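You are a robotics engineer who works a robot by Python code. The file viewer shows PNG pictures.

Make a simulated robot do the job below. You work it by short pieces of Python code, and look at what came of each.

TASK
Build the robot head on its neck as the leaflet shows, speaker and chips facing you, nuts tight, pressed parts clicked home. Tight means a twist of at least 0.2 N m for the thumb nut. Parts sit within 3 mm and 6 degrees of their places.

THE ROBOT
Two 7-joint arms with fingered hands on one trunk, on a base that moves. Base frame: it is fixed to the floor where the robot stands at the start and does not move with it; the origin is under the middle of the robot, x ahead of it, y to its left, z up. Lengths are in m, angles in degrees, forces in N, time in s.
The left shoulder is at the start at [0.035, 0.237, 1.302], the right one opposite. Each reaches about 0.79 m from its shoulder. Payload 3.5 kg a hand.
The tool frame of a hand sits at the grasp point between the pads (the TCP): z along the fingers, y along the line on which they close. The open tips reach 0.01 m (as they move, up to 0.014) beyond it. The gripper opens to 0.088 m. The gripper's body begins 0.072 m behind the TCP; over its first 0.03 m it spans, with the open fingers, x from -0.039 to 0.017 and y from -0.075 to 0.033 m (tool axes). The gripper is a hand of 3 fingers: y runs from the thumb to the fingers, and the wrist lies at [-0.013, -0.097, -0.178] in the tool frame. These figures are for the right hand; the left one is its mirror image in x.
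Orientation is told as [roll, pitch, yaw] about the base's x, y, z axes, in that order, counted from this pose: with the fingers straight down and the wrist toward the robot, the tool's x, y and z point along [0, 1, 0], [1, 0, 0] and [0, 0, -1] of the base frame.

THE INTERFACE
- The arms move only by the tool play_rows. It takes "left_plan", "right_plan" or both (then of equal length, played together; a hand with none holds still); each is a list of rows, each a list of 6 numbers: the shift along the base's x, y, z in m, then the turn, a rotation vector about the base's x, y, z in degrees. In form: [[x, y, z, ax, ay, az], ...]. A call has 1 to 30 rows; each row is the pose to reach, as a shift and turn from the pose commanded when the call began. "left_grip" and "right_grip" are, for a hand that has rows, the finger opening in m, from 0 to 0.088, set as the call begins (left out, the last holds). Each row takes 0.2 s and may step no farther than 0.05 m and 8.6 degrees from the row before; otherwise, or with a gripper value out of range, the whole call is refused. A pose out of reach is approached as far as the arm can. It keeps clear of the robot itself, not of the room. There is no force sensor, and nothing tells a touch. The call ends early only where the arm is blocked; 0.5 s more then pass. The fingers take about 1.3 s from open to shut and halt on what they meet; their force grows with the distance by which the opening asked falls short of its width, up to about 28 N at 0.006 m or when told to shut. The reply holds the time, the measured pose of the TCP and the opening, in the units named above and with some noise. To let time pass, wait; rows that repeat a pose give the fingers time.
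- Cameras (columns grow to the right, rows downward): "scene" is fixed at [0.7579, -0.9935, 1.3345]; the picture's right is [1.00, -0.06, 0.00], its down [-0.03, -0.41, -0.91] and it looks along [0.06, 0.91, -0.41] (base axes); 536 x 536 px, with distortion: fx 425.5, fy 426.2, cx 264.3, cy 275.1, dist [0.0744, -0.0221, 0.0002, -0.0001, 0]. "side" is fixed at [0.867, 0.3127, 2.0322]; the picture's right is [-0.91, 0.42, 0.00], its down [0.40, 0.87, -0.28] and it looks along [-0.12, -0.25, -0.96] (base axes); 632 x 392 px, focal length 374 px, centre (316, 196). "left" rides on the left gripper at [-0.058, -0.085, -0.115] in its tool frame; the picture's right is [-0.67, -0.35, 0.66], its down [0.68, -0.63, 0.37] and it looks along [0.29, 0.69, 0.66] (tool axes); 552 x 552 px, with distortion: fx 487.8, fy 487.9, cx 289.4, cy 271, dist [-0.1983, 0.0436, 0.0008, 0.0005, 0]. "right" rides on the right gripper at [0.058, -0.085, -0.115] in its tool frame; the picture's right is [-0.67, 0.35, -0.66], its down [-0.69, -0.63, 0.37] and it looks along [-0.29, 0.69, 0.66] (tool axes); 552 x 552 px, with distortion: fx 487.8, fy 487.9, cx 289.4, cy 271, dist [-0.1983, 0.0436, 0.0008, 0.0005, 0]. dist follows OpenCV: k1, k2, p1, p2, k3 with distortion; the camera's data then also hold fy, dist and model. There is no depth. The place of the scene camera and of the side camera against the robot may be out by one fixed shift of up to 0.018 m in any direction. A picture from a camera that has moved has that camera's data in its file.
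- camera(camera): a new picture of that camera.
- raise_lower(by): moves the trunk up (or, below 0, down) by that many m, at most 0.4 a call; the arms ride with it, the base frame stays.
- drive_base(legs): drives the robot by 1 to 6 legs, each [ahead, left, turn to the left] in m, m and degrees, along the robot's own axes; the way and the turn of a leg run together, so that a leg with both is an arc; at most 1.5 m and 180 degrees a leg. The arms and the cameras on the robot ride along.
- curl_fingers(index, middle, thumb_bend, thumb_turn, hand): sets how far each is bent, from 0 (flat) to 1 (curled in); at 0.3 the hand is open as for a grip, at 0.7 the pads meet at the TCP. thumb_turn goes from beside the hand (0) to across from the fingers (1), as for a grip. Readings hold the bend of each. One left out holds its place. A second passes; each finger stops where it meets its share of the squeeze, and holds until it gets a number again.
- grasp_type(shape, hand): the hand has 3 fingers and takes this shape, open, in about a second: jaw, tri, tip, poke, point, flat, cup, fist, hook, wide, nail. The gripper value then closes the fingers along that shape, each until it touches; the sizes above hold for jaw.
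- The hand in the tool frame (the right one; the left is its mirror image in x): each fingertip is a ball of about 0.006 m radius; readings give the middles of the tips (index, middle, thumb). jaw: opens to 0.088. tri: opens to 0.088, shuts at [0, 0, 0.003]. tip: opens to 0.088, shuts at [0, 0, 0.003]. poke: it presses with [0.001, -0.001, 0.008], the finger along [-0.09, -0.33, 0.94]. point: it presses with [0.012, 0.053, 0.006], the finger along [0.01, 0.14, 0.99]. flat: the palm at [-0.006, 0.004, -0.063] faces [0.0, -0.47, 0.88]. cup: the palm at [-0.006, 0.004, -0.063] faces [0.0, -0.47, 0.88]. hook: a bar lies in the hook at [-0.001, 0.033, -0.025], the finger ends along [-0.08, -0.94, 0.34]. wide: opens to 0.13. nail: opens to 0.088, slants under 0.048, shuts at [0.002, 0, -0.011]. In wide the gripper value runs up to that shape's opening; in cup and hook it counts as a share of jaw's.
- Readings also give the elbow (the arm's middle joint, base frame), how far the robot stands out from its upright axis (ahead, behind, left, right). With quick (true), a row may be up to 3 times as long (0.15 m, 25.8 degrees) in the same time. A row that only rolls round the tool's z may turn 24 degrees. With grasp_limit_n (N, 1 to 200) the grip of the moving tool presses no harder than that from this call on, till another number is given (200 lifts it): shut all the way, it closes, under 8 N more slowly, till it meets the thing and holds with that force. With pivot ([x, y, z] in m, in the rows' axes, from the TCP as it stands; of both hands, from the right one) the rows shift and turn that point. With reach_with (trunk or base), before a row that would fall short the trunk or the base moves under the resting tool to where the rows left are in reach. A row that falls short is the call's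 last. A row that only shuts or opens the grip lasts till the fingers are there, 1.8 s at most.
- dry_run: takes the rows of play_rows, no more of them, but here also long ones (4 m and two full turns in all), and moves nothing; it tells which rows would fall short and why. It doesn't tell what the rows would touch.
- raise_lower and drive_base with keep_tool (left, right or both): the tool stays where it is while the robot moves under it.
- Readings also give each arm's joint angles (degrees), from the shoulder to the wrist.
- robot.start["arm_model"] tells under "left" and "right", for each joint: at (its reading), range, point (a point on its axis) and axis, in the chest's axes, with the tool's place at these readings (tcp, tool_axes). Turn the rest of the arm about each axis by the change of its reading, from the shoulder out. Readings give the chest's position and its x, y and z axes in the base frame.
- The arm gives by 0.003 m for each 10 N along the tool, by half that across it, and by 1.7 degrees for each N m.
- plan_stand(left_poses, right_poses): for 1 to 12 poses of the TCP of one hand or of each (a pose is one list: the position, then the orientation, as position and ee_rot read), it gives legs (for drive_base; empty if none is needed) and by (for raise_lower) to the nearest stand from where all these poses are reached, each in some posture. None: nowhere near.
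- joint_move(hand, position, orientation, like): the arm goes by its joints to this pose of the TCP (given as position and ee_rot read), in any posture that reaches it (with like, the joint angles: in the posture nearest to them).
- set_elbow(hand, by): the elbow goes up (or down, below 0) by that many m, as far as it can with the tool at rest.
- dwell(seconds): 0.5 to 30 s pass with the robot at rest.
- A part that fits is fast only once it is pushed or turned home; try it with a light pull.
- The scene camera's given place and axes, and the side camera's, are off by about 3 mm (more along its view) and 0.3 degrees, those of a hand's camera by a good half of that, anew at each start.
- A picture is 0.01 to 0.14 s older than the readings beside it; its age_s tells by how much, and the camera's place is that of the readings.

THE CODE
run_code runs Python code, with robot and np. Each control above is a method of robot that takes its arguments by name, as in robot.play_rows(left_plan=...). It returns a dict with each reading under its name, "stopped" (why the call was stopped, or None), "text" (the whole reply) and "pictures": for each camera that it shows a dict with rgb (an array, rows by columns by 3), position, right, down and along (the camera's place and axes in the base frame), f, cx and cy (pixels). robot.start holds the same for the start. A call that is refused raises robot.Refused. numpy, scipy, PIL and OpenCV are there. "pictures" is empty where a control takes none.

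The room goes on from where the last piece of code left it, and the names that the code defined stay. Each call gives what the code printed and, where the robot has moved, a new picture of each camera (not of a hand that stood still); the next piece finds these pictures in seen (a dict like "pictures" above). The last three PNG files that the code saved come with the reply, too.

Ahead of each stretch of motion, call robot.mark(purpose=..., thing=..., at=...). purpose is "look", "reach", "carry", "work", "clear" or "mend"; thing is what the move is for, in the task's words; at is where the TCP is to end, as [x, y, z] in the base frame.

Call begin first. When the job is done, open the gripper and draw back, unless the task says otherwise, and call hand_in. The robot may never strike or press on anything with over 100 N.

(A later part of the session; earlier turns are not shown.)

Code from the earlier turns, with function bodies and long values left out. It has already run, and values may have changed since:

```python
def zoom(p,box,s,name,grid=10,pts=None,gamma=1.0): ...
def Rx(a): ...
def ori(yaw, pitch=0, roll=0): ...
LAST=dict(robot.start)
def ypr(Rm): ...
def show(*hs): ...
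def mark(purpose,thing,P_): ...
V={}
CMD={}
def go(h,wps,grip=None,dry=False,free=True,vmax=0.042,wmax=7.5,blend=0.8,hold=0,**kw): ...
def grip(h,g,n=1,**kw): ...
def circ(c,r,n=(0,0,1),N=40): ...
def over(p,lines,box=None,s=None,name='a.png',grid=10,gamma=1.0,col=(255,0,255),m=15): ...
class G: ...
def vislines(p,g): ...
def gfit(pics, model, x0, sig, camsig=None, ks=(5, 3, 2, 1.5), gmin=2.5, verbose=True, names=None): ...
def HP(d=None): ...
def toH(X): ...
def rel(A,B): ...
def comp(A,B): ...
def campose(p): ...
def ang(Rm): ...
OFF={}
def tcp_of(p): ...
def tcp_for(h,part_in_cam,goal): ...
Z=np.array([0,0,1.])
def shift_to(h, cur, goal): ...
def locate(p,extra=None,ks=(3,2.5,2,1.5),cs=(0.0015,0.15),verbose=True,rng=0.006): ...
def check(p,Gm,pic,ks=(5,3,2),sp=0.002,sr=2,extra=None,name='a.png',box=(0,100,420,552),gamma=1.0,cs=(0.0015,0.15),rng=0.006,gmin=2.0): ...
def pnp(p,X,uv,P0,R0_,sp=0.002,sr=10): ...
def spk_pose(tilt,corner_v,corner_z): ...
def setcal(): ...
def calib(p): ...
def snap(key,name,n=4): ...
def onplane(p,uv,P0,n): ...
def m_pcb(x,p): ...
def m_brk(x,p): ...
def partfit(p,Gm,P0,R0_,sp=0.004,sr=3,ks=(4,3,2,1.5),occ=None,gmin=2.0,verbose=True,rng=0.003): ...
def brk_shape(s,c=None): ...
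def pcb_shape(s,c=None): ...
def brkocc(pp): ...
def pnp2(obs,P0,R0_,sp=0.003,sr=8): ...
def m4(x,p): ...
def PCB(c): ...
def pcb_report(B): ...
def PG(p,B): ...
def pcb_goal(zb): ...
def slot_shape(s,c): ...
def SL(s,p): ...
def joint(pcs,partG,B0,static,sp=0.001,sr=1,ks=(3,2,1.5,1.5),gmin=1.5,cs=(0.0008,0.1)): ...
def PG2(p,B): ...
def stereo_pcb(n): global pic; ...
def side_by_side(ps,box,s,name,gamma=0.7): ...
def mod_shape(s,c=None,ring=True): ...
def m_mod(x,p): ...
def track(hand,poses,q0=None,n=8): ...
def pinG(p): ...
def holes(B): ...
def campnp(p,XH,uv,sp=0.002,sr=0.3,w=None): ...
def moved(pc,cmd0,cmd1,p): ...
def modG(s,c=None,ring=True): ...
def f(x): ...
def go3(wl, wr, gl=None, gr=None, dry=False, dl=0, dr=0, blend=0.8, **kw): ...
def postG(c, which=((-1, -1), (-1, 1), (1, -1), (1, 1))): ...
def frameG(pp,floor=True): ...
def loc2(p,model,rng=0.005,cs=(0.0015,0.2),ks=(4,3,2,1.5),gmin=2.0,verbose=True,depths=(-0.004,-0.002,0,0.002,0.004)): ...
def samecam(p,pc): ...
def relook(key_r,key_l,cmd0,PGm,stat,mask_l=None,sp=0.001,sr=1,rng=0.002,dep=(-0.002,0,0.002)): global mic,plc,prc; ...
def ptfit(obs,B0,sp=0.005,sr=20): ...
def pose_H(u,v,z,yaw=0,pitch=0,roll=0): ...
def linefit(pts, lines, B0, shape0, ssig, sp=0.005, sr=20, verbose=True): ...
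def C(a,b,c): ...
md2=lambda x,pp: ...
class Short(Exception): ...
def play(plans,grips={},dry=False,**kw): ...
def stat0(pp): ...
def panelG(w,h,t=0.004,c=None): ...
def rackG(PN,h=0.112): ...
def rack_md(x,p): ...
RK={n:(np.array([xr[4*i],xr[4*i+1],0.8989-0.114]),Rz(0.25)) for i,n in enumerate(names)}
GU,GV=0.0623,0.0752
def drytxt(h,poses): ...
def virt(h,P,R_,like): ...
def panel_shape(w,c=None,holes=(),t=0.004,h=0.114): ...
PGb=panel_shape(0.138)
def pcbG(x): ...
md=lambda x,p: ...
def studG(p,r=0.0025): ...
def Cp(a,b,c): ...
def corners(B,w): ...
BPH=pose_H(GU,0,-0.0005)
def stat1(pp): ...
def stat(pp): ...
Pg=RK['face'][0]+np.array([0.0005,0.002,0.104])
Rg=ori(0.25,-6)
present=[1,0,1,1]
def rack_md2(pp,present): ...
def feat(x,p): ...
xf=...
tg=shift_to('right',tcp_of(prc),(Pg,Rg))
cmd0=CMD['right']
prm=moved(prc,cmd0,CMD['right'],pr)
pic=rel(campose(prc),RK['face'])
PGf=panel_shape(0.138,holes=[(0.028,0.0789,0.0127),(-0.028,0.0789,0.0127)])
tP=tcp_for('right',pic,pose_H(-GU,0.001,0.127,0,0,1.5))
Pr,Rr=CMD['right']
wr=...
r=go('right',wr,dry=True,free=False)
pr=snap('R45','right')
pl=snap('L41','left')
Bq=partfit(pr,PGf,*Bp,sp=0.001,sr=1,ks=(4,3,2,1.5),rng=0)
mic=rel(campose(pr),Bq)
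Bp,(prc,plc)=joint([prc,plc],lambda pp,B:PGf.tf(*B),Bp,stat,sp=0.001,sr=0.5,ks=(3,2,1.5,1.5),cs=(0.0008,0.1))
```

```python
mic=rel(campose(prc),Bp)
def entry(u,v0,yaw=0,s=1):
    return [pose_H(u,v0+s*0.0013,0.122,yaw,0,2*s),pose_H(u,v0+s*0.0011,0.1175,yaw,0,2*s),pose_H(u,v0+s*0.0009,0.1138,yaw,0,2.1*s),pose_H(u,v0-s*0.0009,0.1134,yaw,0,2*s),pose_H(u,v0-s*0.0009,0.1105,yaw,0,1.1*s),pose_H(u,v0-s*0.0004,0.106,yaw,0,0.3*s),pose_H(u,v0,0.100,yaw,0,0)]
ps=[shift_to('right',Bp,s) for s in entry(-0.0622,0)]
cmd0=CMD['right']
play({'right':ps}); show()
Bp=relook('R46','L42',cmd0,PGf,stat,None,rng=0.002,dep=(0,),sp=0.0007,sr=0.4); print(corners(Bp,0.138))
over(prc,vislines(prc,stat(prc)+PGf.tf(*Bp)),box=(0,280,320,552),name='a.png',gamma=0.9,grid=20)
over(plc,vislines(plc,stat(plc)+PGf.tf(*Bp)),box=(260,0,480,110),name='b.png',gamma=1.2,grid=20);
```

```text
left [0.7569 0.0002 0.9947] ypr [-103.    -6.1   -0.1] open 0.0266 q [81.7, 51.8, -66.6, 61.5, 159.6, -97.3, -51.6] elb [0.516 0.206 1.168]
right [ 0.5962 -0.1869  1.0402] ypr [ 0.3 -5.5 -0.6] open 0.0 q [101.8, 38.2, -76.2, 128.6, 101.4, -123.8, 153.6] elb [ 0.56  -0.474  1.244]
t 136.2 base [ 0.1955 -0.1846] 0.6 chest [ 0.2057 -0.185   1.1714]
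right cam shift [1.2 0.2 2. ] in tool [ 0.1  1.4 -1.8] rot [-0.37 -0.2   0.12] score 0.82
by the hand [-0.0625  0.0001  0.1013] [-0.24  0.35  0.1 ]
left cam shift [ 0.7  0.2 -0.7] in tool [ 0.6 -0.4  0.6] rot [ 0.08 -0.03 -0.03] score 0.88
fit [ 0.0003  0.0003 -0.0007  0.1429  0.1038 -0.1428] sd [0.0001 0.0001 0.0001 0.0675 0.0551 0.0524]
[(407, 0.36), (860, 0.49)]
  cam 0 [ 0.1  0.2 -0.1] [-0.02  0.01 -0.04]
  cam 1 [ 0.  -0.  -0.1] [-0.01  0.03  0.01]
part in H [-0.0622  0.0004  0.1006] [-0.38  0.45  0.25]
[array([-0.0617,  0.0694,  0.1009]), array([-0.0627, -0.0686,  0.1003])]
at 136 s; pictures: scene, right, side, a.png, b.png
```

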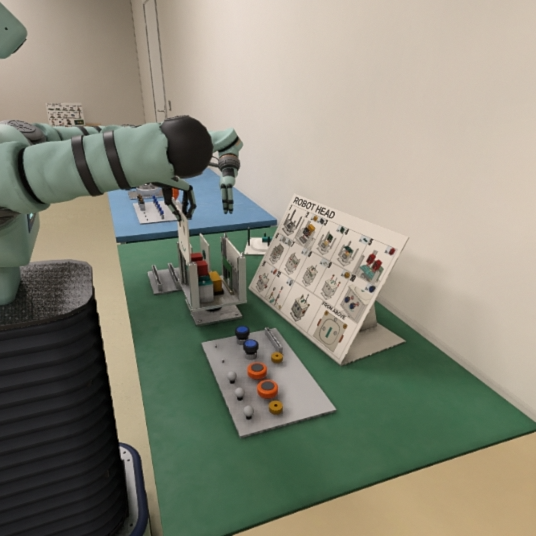

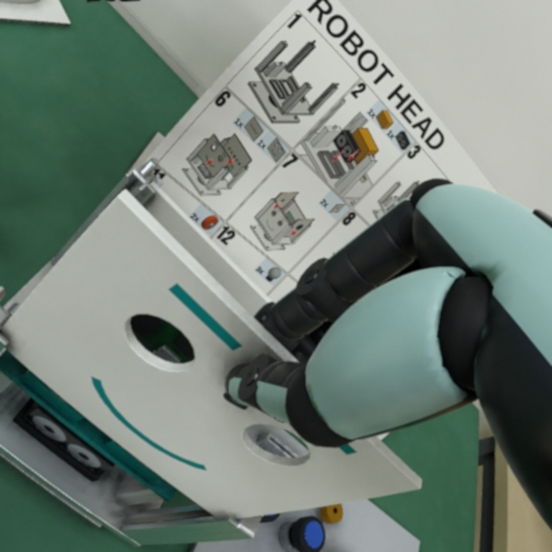

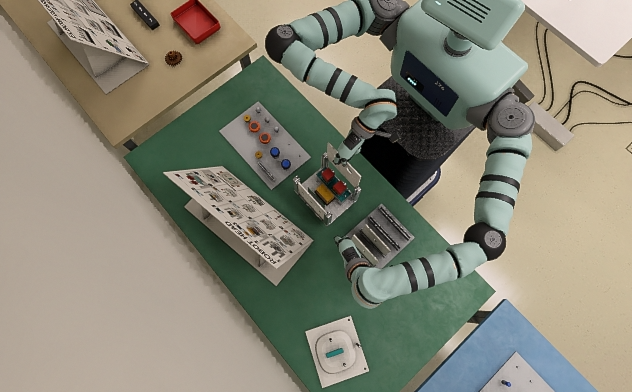

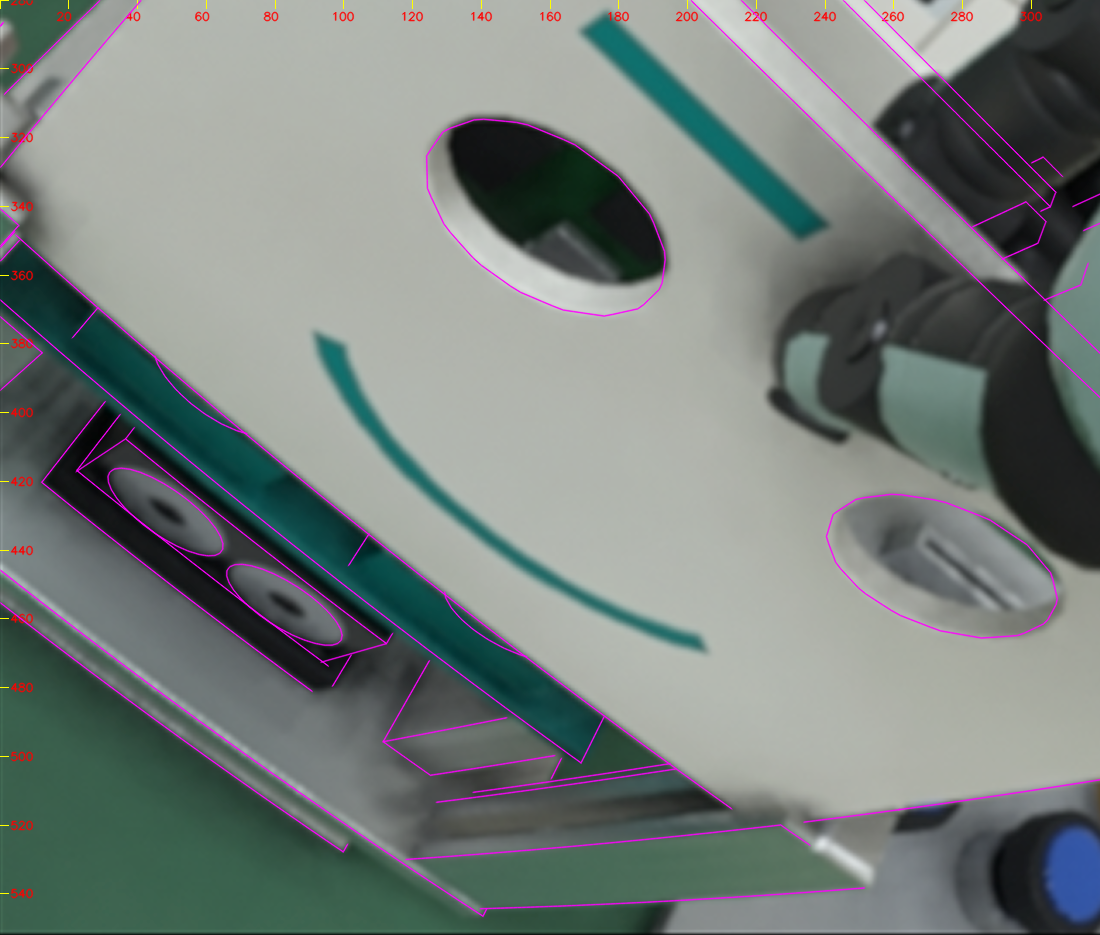

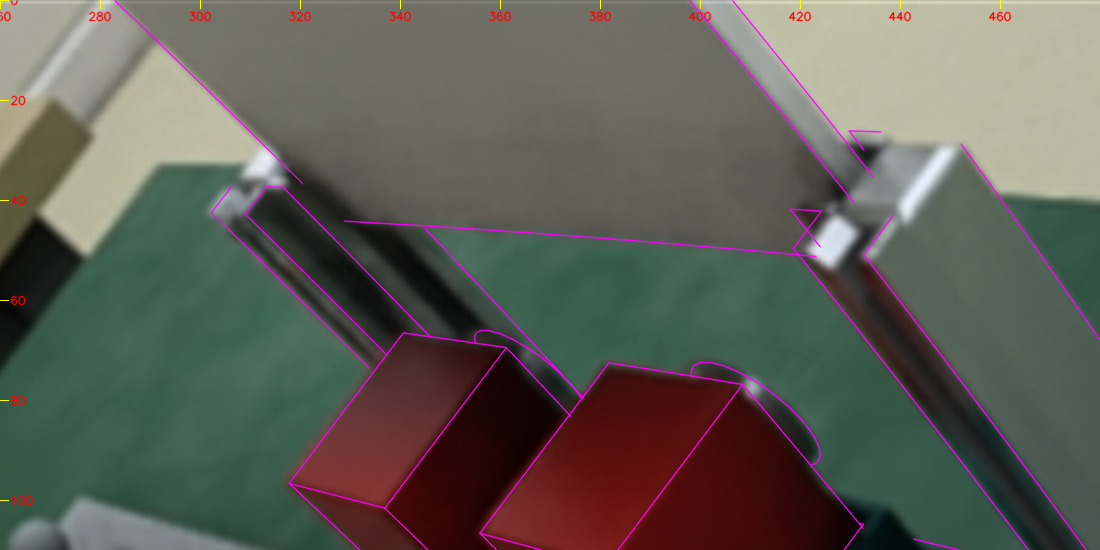

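```python
cmd0=CMD['right']
t1=shift_to('right',Bp,pose_H(-0.0622,0.0002,0.08,-0.1,0.1)); t2=shift_to('right',Bp,pose_H(-0.0622,0.0002,0.012,-0.1,0.1)); t3=shift_to('right',Bp,pose_H(-0.0622,0.0002,-0.0012,-0.1,0.1))
wr=[(*t1,0.015),(*t2,0.022),(*t3,0.008)]
r=go('right',wr,dry=True,free=False); assert 'every row' in r['text']
go('right',wr,free=False,blend=0.5)
Bp=relook('R47','L43',cmd0,PGf,stat,None,rng=0.003,dep=(-0.002,0,0.002),sp=0.001,sr=0.4); print(corners(Bp,0.138))
FPH=pose_H(-0.0622,0,-0.0005)
over(plc,vislines(plc,stat(plc)+PGf.tf(*FPH)),box=(270,0,480,160),name='b.png',gamma=0.7,grid=20);
over(prc,vislines(prc,stat(prc)+PGf.tf(*FPH)),box=(0,100,500,552),name='c.png',gamma=0.9,grid=20);
```

```text
every row is in reach
right fingertips at the last pose, as now bent (base frame): [[0.626, -0.003, 0.935], [0.63, -0.016, 0.936], [0.618, -0.011, 0.936]]
right 8 rows; at [ 0.5968 -0.1862  0.9396] ypr [ 0.3 -6.  -0.9] err mm [0.1 1.4 1.5] open 0.0 t 138.1
right cam shift [ 1.   0.6 -1. ] in tool [0.6 0.9 1.1] rot [-0.1   0.27  0.44] score 0.85
by the hand [-0.061   0.0004 -0.0014] [-0.43 -0.24 -0.01]
left cam shift [-0.5 -0.1  0.5] in tool [-0.4  0.2 -0.4] rot [-0.06  0.02  0.02] score 0.86
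fit [-0.0002 -0.0001  0.0002  0.0756 -0.0041  0.2276] sd [0.0003 0.0001 0.0001 0.0784 0.1382 0.0904]
[(326, 0.41), (836, 0.45)]
  cam 0 [-0.  0. -0.] [ 0.   -0.02 -0.01]
  cam 1 [-0.  -0.1  0.1] [0.02 0.01 0.01]
part in H [-0.0612  0.0003 -0.0011] [-0.2  -0.25  0.06]
[array([-0.0609,  0.0693, -0.0011]), array([-0.0614, -0.0687, -0.0012])]
at 138 s; pictures: scene, right, side, b.png, c.png
```

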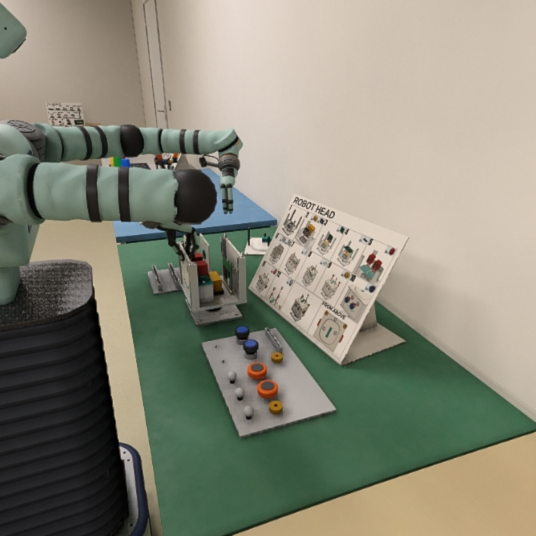

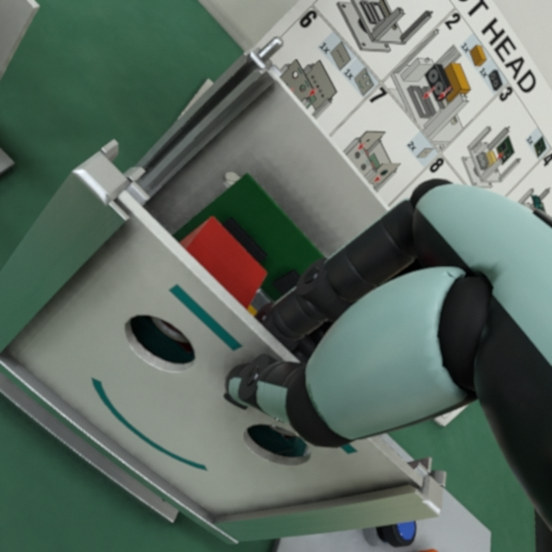

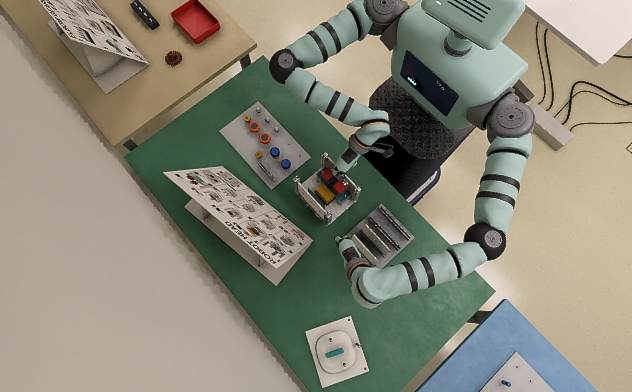

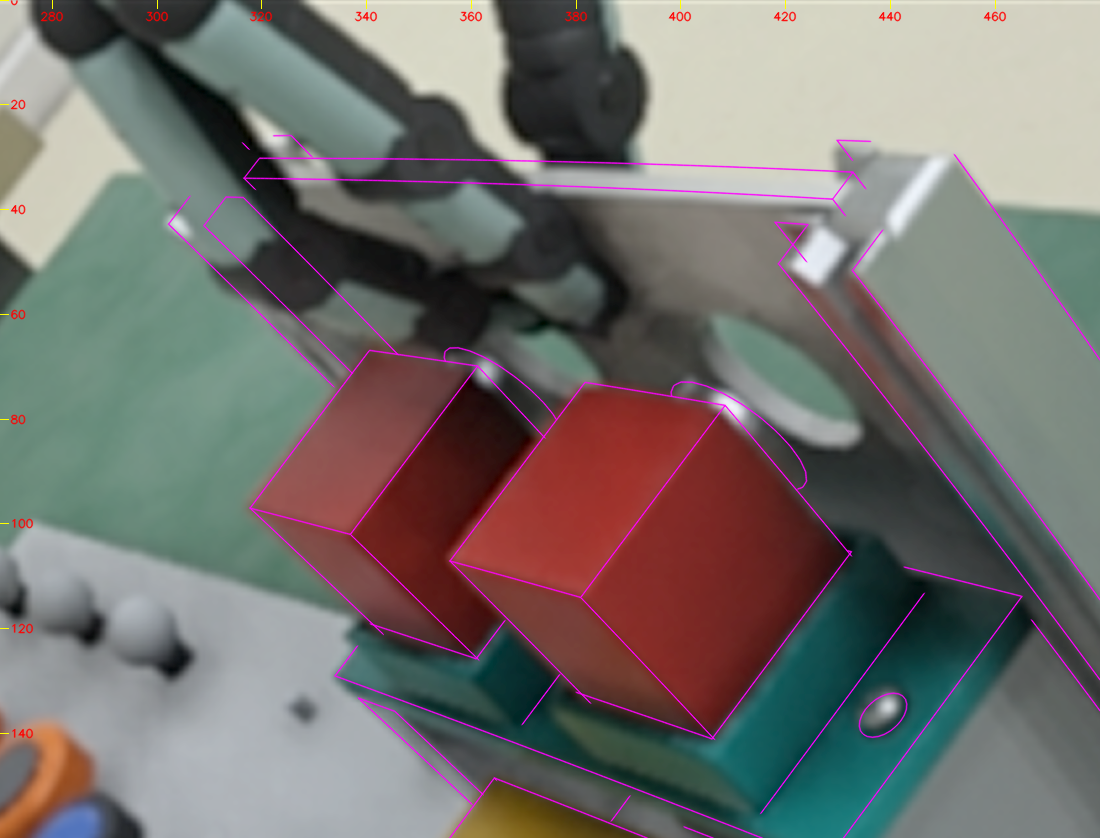

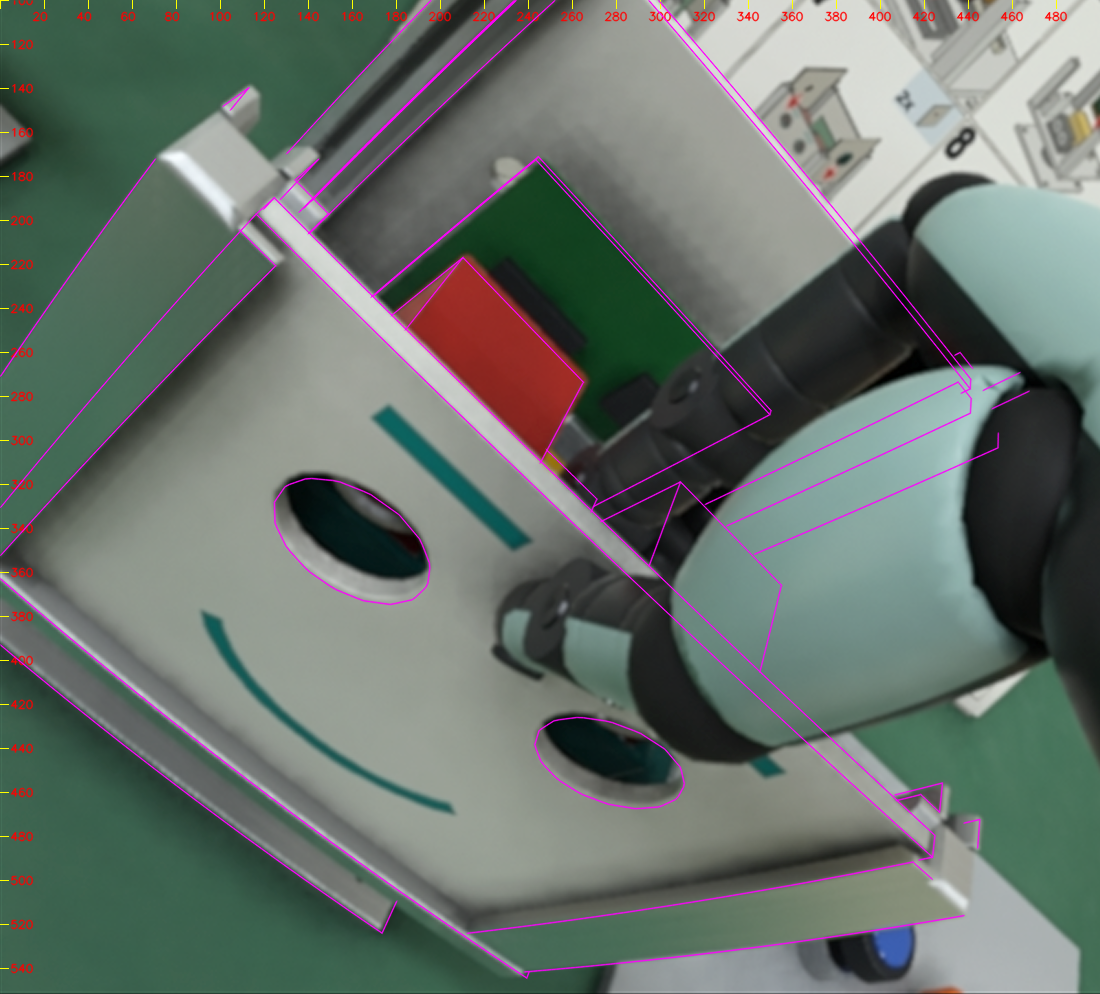

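```python
FPH=pose_H(-0.0618,0.0002,-0.0008)
PANELS=PGb.tf(*BPH)+PGf.tf(*FPH)
Pr,Rr=CMD['right']
Pg=RK['s1'][0]+np.array([0.0005,0.001,0.101]); Rg=ori(0.25,-6)
wr=[(Pr+0.02*Z,Rr,0.02),(Pr+np.array([0.003,0.01,0.058]),Rg),(np.array([0.632,-0.02,0.99]),Rg),(Pg+0.058*Z,Rg),(Pg+0.033*Z,Rg,0.025)]
r=go('right',wr,dry=True,free=False); assert 'every row' in r['text']
mark('clear','face panel',Pr+0.05*Z)
grip('right',0.014,1)
mark('reach','right side panel',Pg)
play({'right':[(Pr+0.006*Z,Rr),(Pr+0.02*Z,Rr)]})
go('right',wr[1:],free=False,grip=0.022)
present=[0,0,1,1]
pr=snap('R48','right')
prc=loc2(pr,lambda pp:rack_md2(pp,present),rng=0.003)
print('tcp by the camera',tcp_of(prc)[0],ypr(tcp_of(prc)[1]),'cmd',CMD['right'][0])
V['R48c']=prc
def ringG(x): 
    g=G()
    g.poly(circ([-0.002-x[0],x[4],x[1]],x[2],(1,0,0),28)); g.poly(circ([-0.002-x[0],x[4],x[1]],x[3],(1,0,0),20)); return g
over(prc,vislines(prc,rack_md2(prc,present))+ringG([0.004,0.0655,0.014,0.006,0]).tf(*RK['s1']).L,box=(0,100,452,552),name='a.png',gamma=0.8,grid=20);
```

```text
every row is in reach
right fingertips at the last pose, as now bent (base frame): [[0.604, 0.219, 0.915], [0.609, 0.206, 0.917], [0.597, 0.212, 0.917]]
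right open 0.0157 at [ 0.5969 -0.186   0.9392] ypr [ 0.3 -5.9 -0.8] tips [[0.0043, 0.0144, 0.0029], [-0.0088, 0.0125, 0.0024], [-0.0001, -0.0137, 0.0018]] t 139.5
right 9 rows; at [0.6393 0.0334 0.9191] ypr [ 0.4 -6.  -0.2] err mm [-0.6  1.9  0.2] open 0.022 t 142.7
right cam shift [0.3 0.1 0.9] in tool [ 0.1  0.4 -0.9] rot [-0.47 -0.07 -0.21] score 0.9
tcp by the camera [0.6371 0.0325 0.9198] [ 0.4165 -5.6993 -0.417 ] cmd [0.6399 0.0315 0.9189]
at 143 s; pictures: scene, right, side, a.png
```

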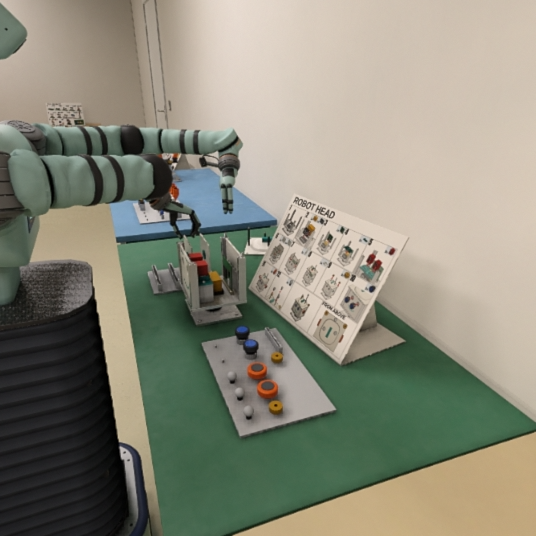

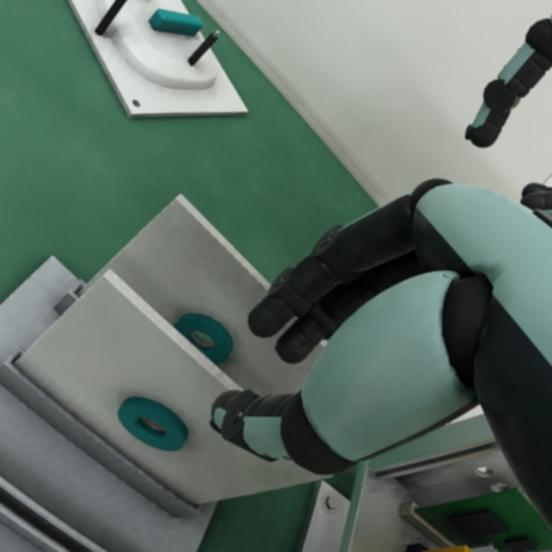

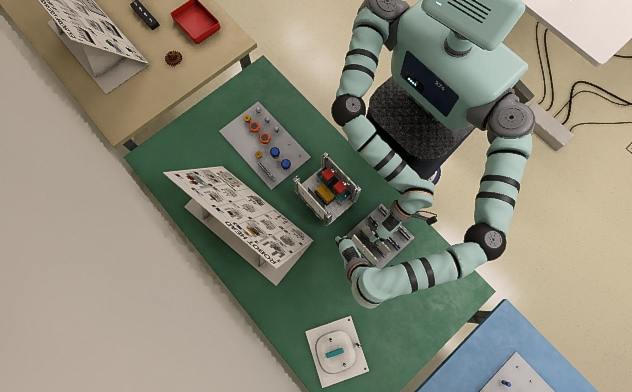

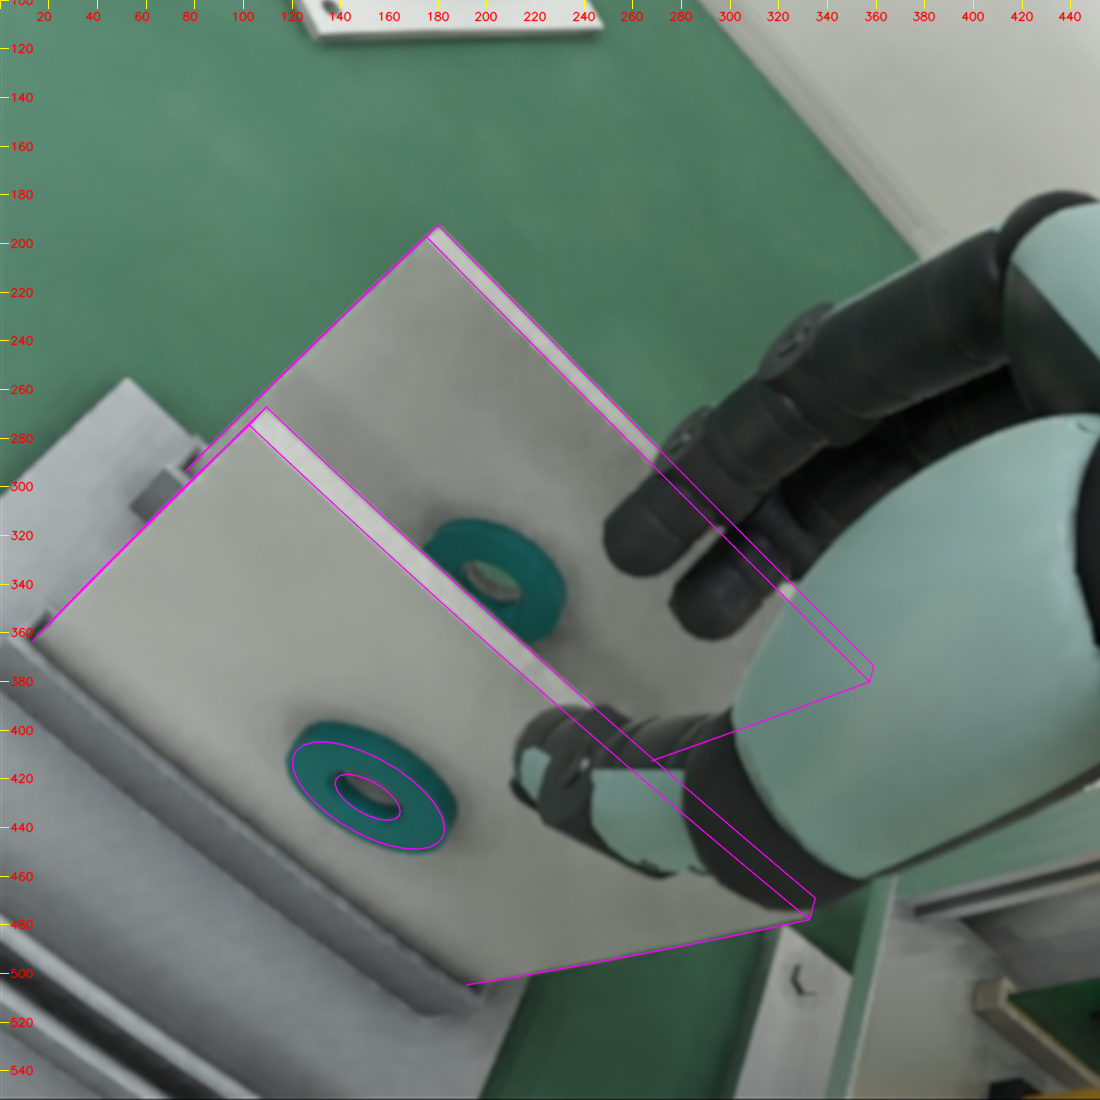

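```python
def rmd(x,p):
    g=ringG(x); g.poly(circ([-0.002,x[4],x[1]],x[2],(1,0,0),28)); 
    g.occ([-0.002-x[0]+0.0003,x[4]-x[2]*0.7,x[1]-x[2]*0.7],[-0.002,x[4]+x[2]*0.7,x[1]+x[2]*0.7])
    g.L[1]=g.L[1]; 
    return g.tf(*RK['s1'])
def rmd(x,p):
    g=ringG(x); c=circ([-0.002,x[4],x[1]],x[2],(1,0,0),28); g.poly(c[(c[:,2]>x[1]+0.003)][np.argsort(c[(c[:,2]>x[1]+0.003)][:,1])]); return g.tf(*RK['s1'])
xg,_=gfit([V['R43c'],V['R48c']],rmd,[0.004,0.0658,0.0145,0.006,0],[0.001,0.002,0.001,0.001,0.001],ks=(2.5,2,1.5),gmin=1.5,names='rl rz ro ri ry'.split())
PGs=panel_shape(0.112)+ringG(np.r_[xg[:4],0])
tg=shift_to('right',tcp_of(prc),(Pg,Rg)); tg=(tg[0]*0.6+0.4*Pg,Rg); print(tg[0],ypr(tg[1]))
cmd0=CMD['right']
go('right',[(tg[0],tg[1],0.018)],free=False)
grip('right',0.0,2)
pr=snap('R49','right'); prm=moved(prc,cmd0,CMD['right'],pr)
prc=loc2(prm,lambda pp:rack_md2(pp,present),rng=0.002)
pic=rel(campose(prc),RK['s1']); print('in tool',comp(OFF['right'],pic)[0])
over(prc,vislines(prc,rack_md2(prc,present)+PGs.tf(*RK['s1'])),box=(0,100,450,552),name='c.png',gamma=0.9,grid=20)
def loc_pose(base,y,z,roll): return comp(base,(np.array([0,y,z]),Rx(roll)))
S1H=pose_H(0,-GV,0,90)
tP=tcp_for('right',pic,loc_pose(S1H,0.001,0.134,1.5)); print(tP[0],ypr(tP[1]))
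Pr,Rr=CMD['right']
wr=[(Pr+0.025*Z,Rr,0.015),(Pr+0.13*Z,Rr),(np.array([0.640,-0.02,1.09]),ori(12,-6)),(np.array([0.652,-0.23,1.095]),ori(80,-6)),(tP[0]+0.012*Z,tP[1]),(tP[0],tP[1],0.012)]
r=go('right',wr,dry=True,free=False); assert 'every row' in r['text']
assert LAST['right_opening']<0.004
mark('carry','right side panel',tP[0]-0.134*Z)
go('right',wr,free=False,blend=0.6)
pr=snap('R50','right'); pl=snap('L44','left'); plc=samecam(pl,plc)
Bp=comp(campose(pr),pic)
over(pr,vislines(pr,stat(pr)+PGs.tf(*Bp)),box=(0,130,460,552),name='a.png',gamma=0.9,grid=20)
over(plc,vislines(plc,stat(plc)+PGs.tf(*Bp)),box=(130,0,370,200),name='b.png',gamma=1.0,grid=20);
```

```text
rl=0.0032(0.0001)  rz=0.0647(0.0001)  ro=0.0149(0.0001)  ri=0.0060(0.0001)  ry=0.0000(0.0001)
[(37, 0.27), (45, 0.36)]
[0.6415 0.0309 0.8854] [ 0.25 -6.   -0.  ]
right 4 rows; at [0.642  0.0321 0.8859] ypr [ 0.6 -6.1 -0.1] err mm [0.5 1.2 0.5] open 0.022 t 144.0
right open 0.0003 at [0.6422 0.0318 0.8857] ypr [ 0.5 -6.2 -0.1] tips [[0.0056, 0.003, 0.0024], [-0.0084, 0.0038, 0.0026], [0.0001, -0.0057, 0.002]] t 145.7
right cam shift [-1.1 -1.8  0.7] in tool [-1.8 -1.1 -0.8] rot [ 0.41 -0.16 -0.29] score 0.89
in tool [ 0.0003 -0.0092  0.1018]
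[ 0.6574 -0.2658  1.0736] [90.8271 -5.7941  1.082 ]
every row is in reach
right fingertips at the last pose, as now bent (base frame): [[0.699, -0.065, 1.071], [0.712, -0.06, 1.071], [0.706, -0.072, 1.071]]
right 20 rows; at [ 0.6561 -0.2644  1.0732] ypr [91.  -6.1  1.3] err mm [-1.3  1.4 -0.4] open 0.0003 t 150.1
at 150 s; pictures: scene, right, side, c.png, a.png, b.png
```

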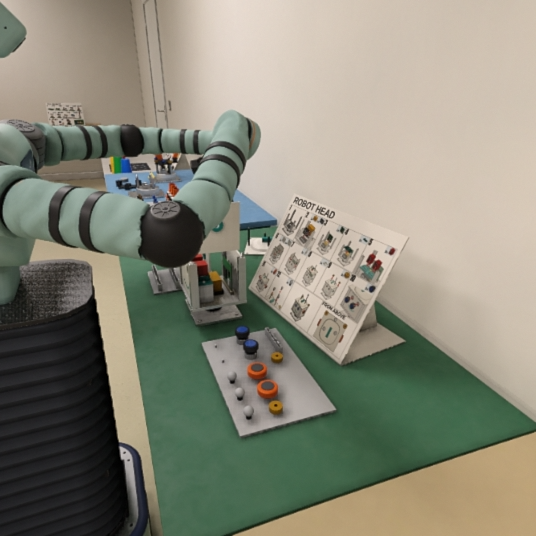

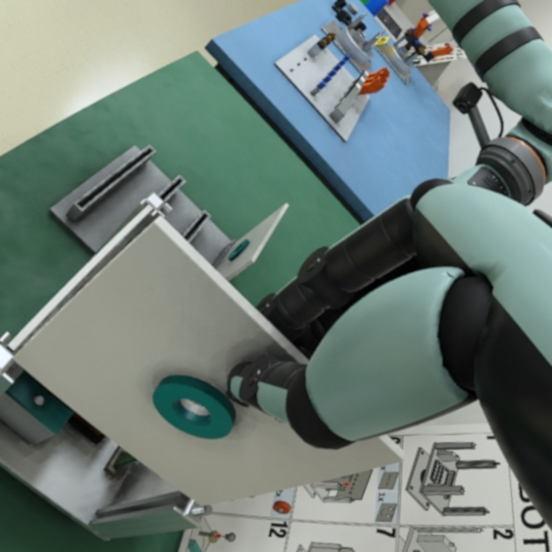

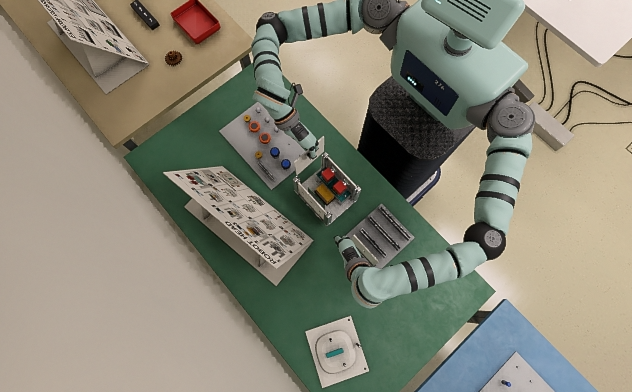

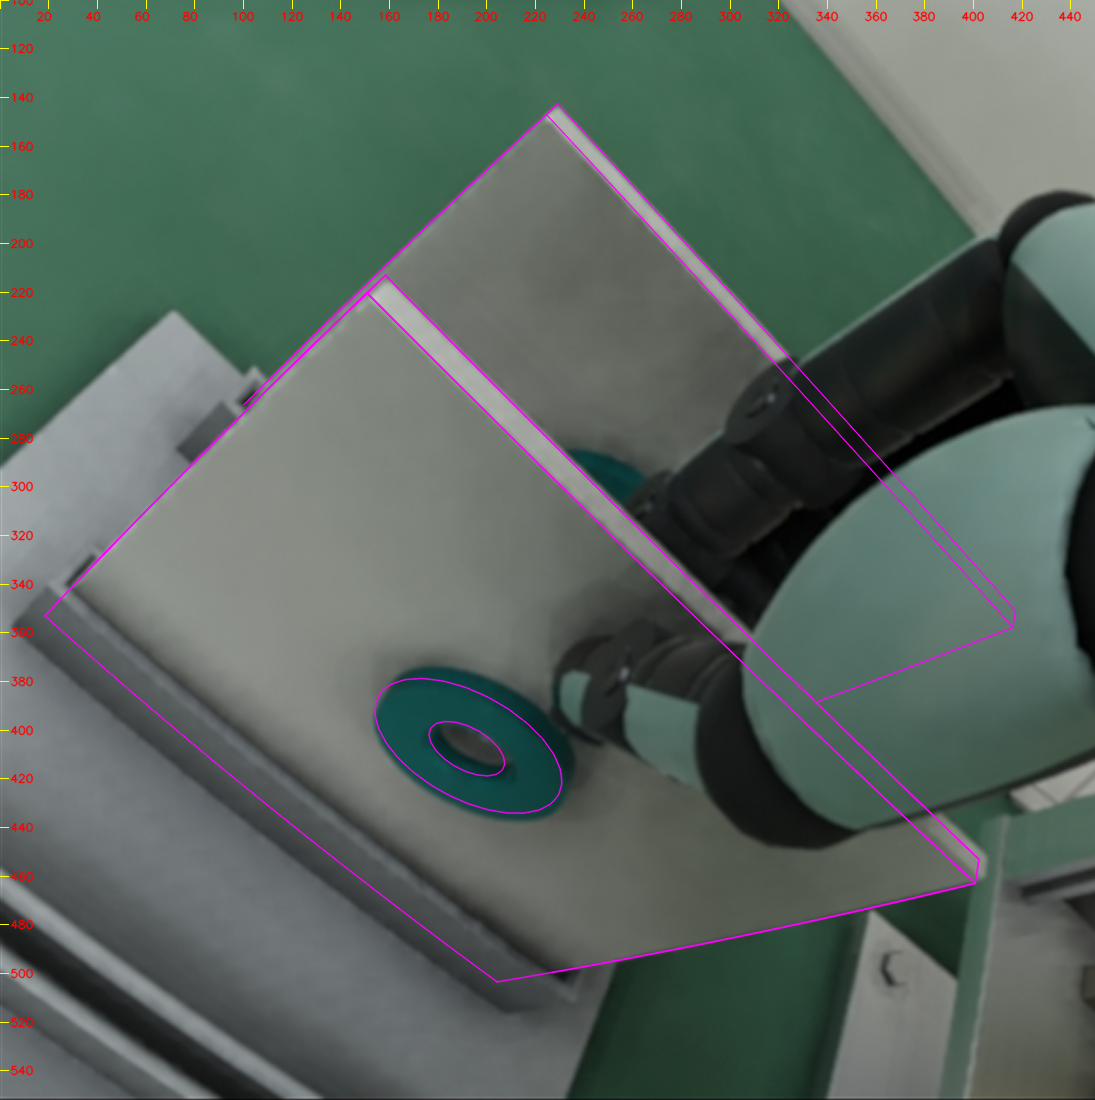

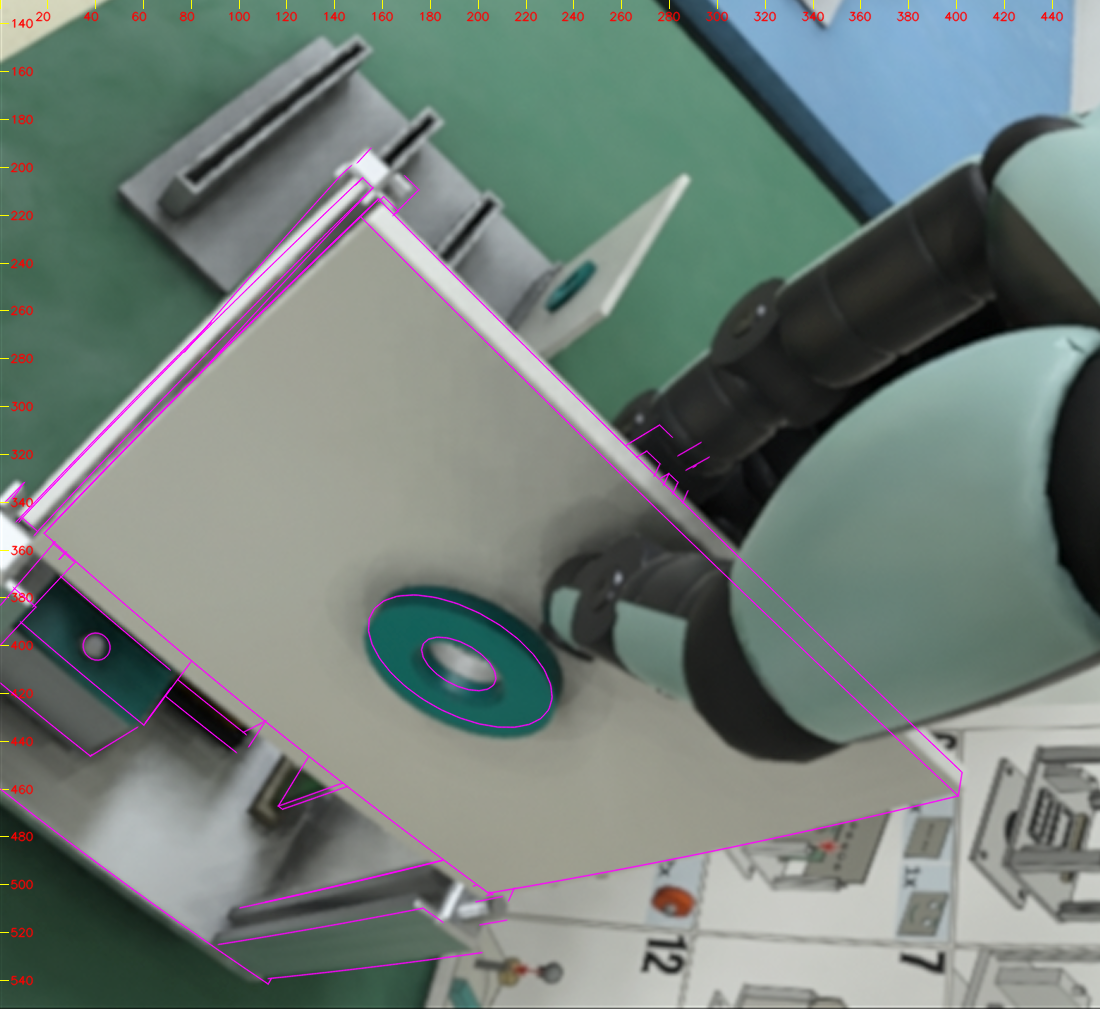

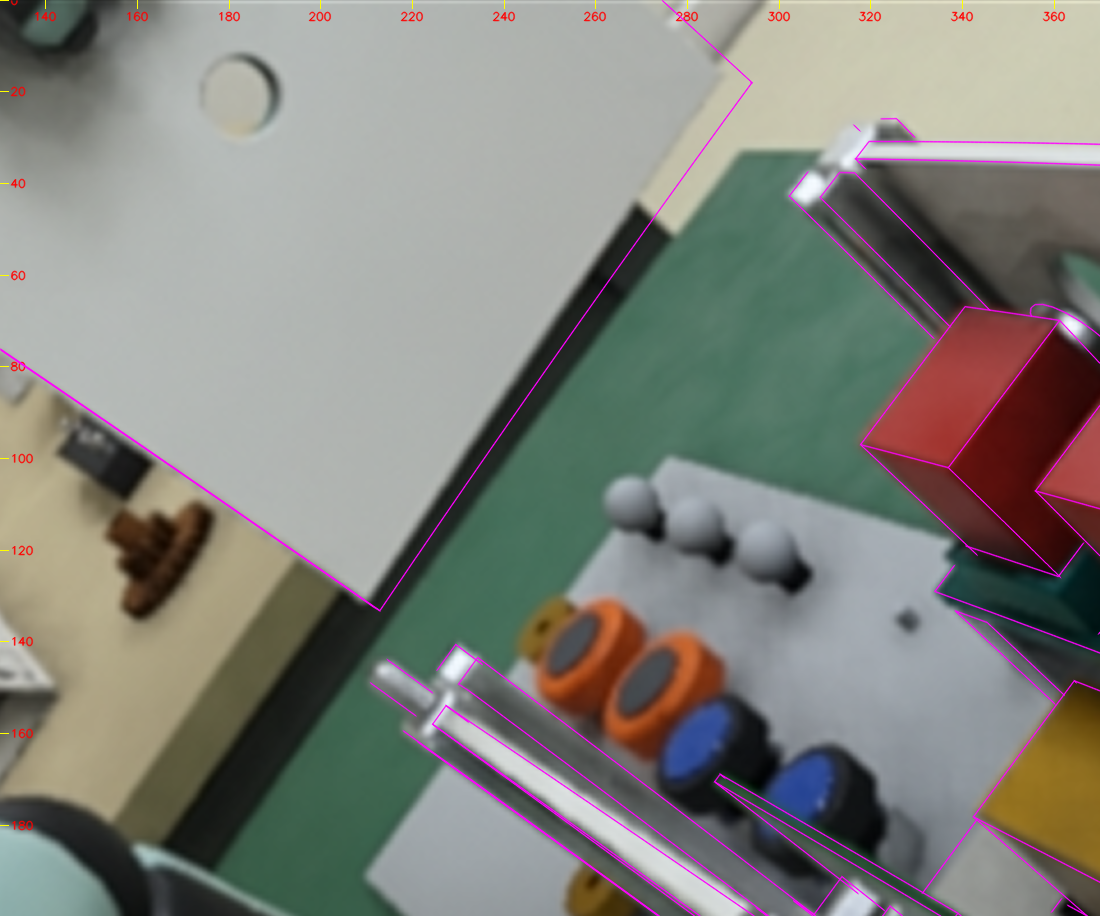

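```python
Bq=partfit(pr,PGs,*Bp,sp=0.0015,sr=1.5,ks=(5,4,3,2,1.5),rng=0); mic=rel(campose(pr),Bq)
prc=loc2(pr,lambda pp:stat(pp)+PGs.tf(*comp(campose(pp),mic)).only_occ(),rng=0.003)
Bp=comp(campose(prc),mic); print(toH(Bp[0]),ang(HP()[1].T@Bp[1]))
plc=loc2(plc,lambda pp:stat(pp)+PGs.tf(*Bp).only_occ(),rng=0.001,depths=(0,))
PGs=panel_shape(0.112)+ringG(np.r_[xg[:4],0]); PGs.poly(circ([0.002,0,xg[1]],0.0065,(1,0,0),20))
Bp,(prc,plc)=joint([prc,plc],lambda pp,B:PGs.tf(*B),Bp,stat,sp=0.0015,sr=0.8,ks=(5,4,3,2,1.5,1.5),cs=(0.0008,0.1))
print(toH(Bp[0]),ang(HP()[1].T@Bp[1]),corners(Bp,0.112))
over(prc,vislines(prc,stat(prc)+PGs.tf(*Bp)),box=(0,320,280,552),name='a.png',gamma=0.9,grid=20)
over(plc,vislines(plc,stat(plc)+PGs.tf(*Bp)),box=(130,0,340,180),name='b.png',gamma=1.2,grid=20);
over(prc,vislines(prc,stat(prc)+PGs.tf(*Bp)),box=(120,170,420,480),name='c.png',gamma=0.9,grid=20);
```

```text
fit [-0.0009 -0.004   0.0021 -1.3811  0.7089  1.3714] sd [0.0001 0.0001 0.0002 0.0607 0.0445 0.0847]
[(133, 0.34)]
right cam shift [0.4 0.9 0.3] in tool [-0.4  0.9 -0.2] rot [-0.15  0.16 -0.07] score 0.86
[-0.0019 -0.0791  0.1359] [91.46  1.14  2.15]
left cam shift [ 0.2  0.  -0.4] in tool [ 0.1 -0.1  0.4] rot [ 0.07 -0.09 -0.02] score 0.88
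fit [-0.     -0.0002  0.0003  0.0785 -0.0466 -0.0732] sd [0.0001 0.0001 0.0001 0.0688 0.049  0.0871]
[(400, 0.34), (974, 0.44)]
  cam 0 [-0.2 -0.1  0.1] [ 0.03 -0.03 -0.01]
  cam 1 [ 0.   0.  -0.1] [-0.01  0.02  0.  ]
[-0.0019 -0.0793  0.1362] [91.39  1.06  2.1 ] [array([-0.0579, -0.0806,  0.1383]), array([ 0.054 , -0.078 ,  0.1342])]
at 150 s; pictures: a.png, b.png, c.png
```

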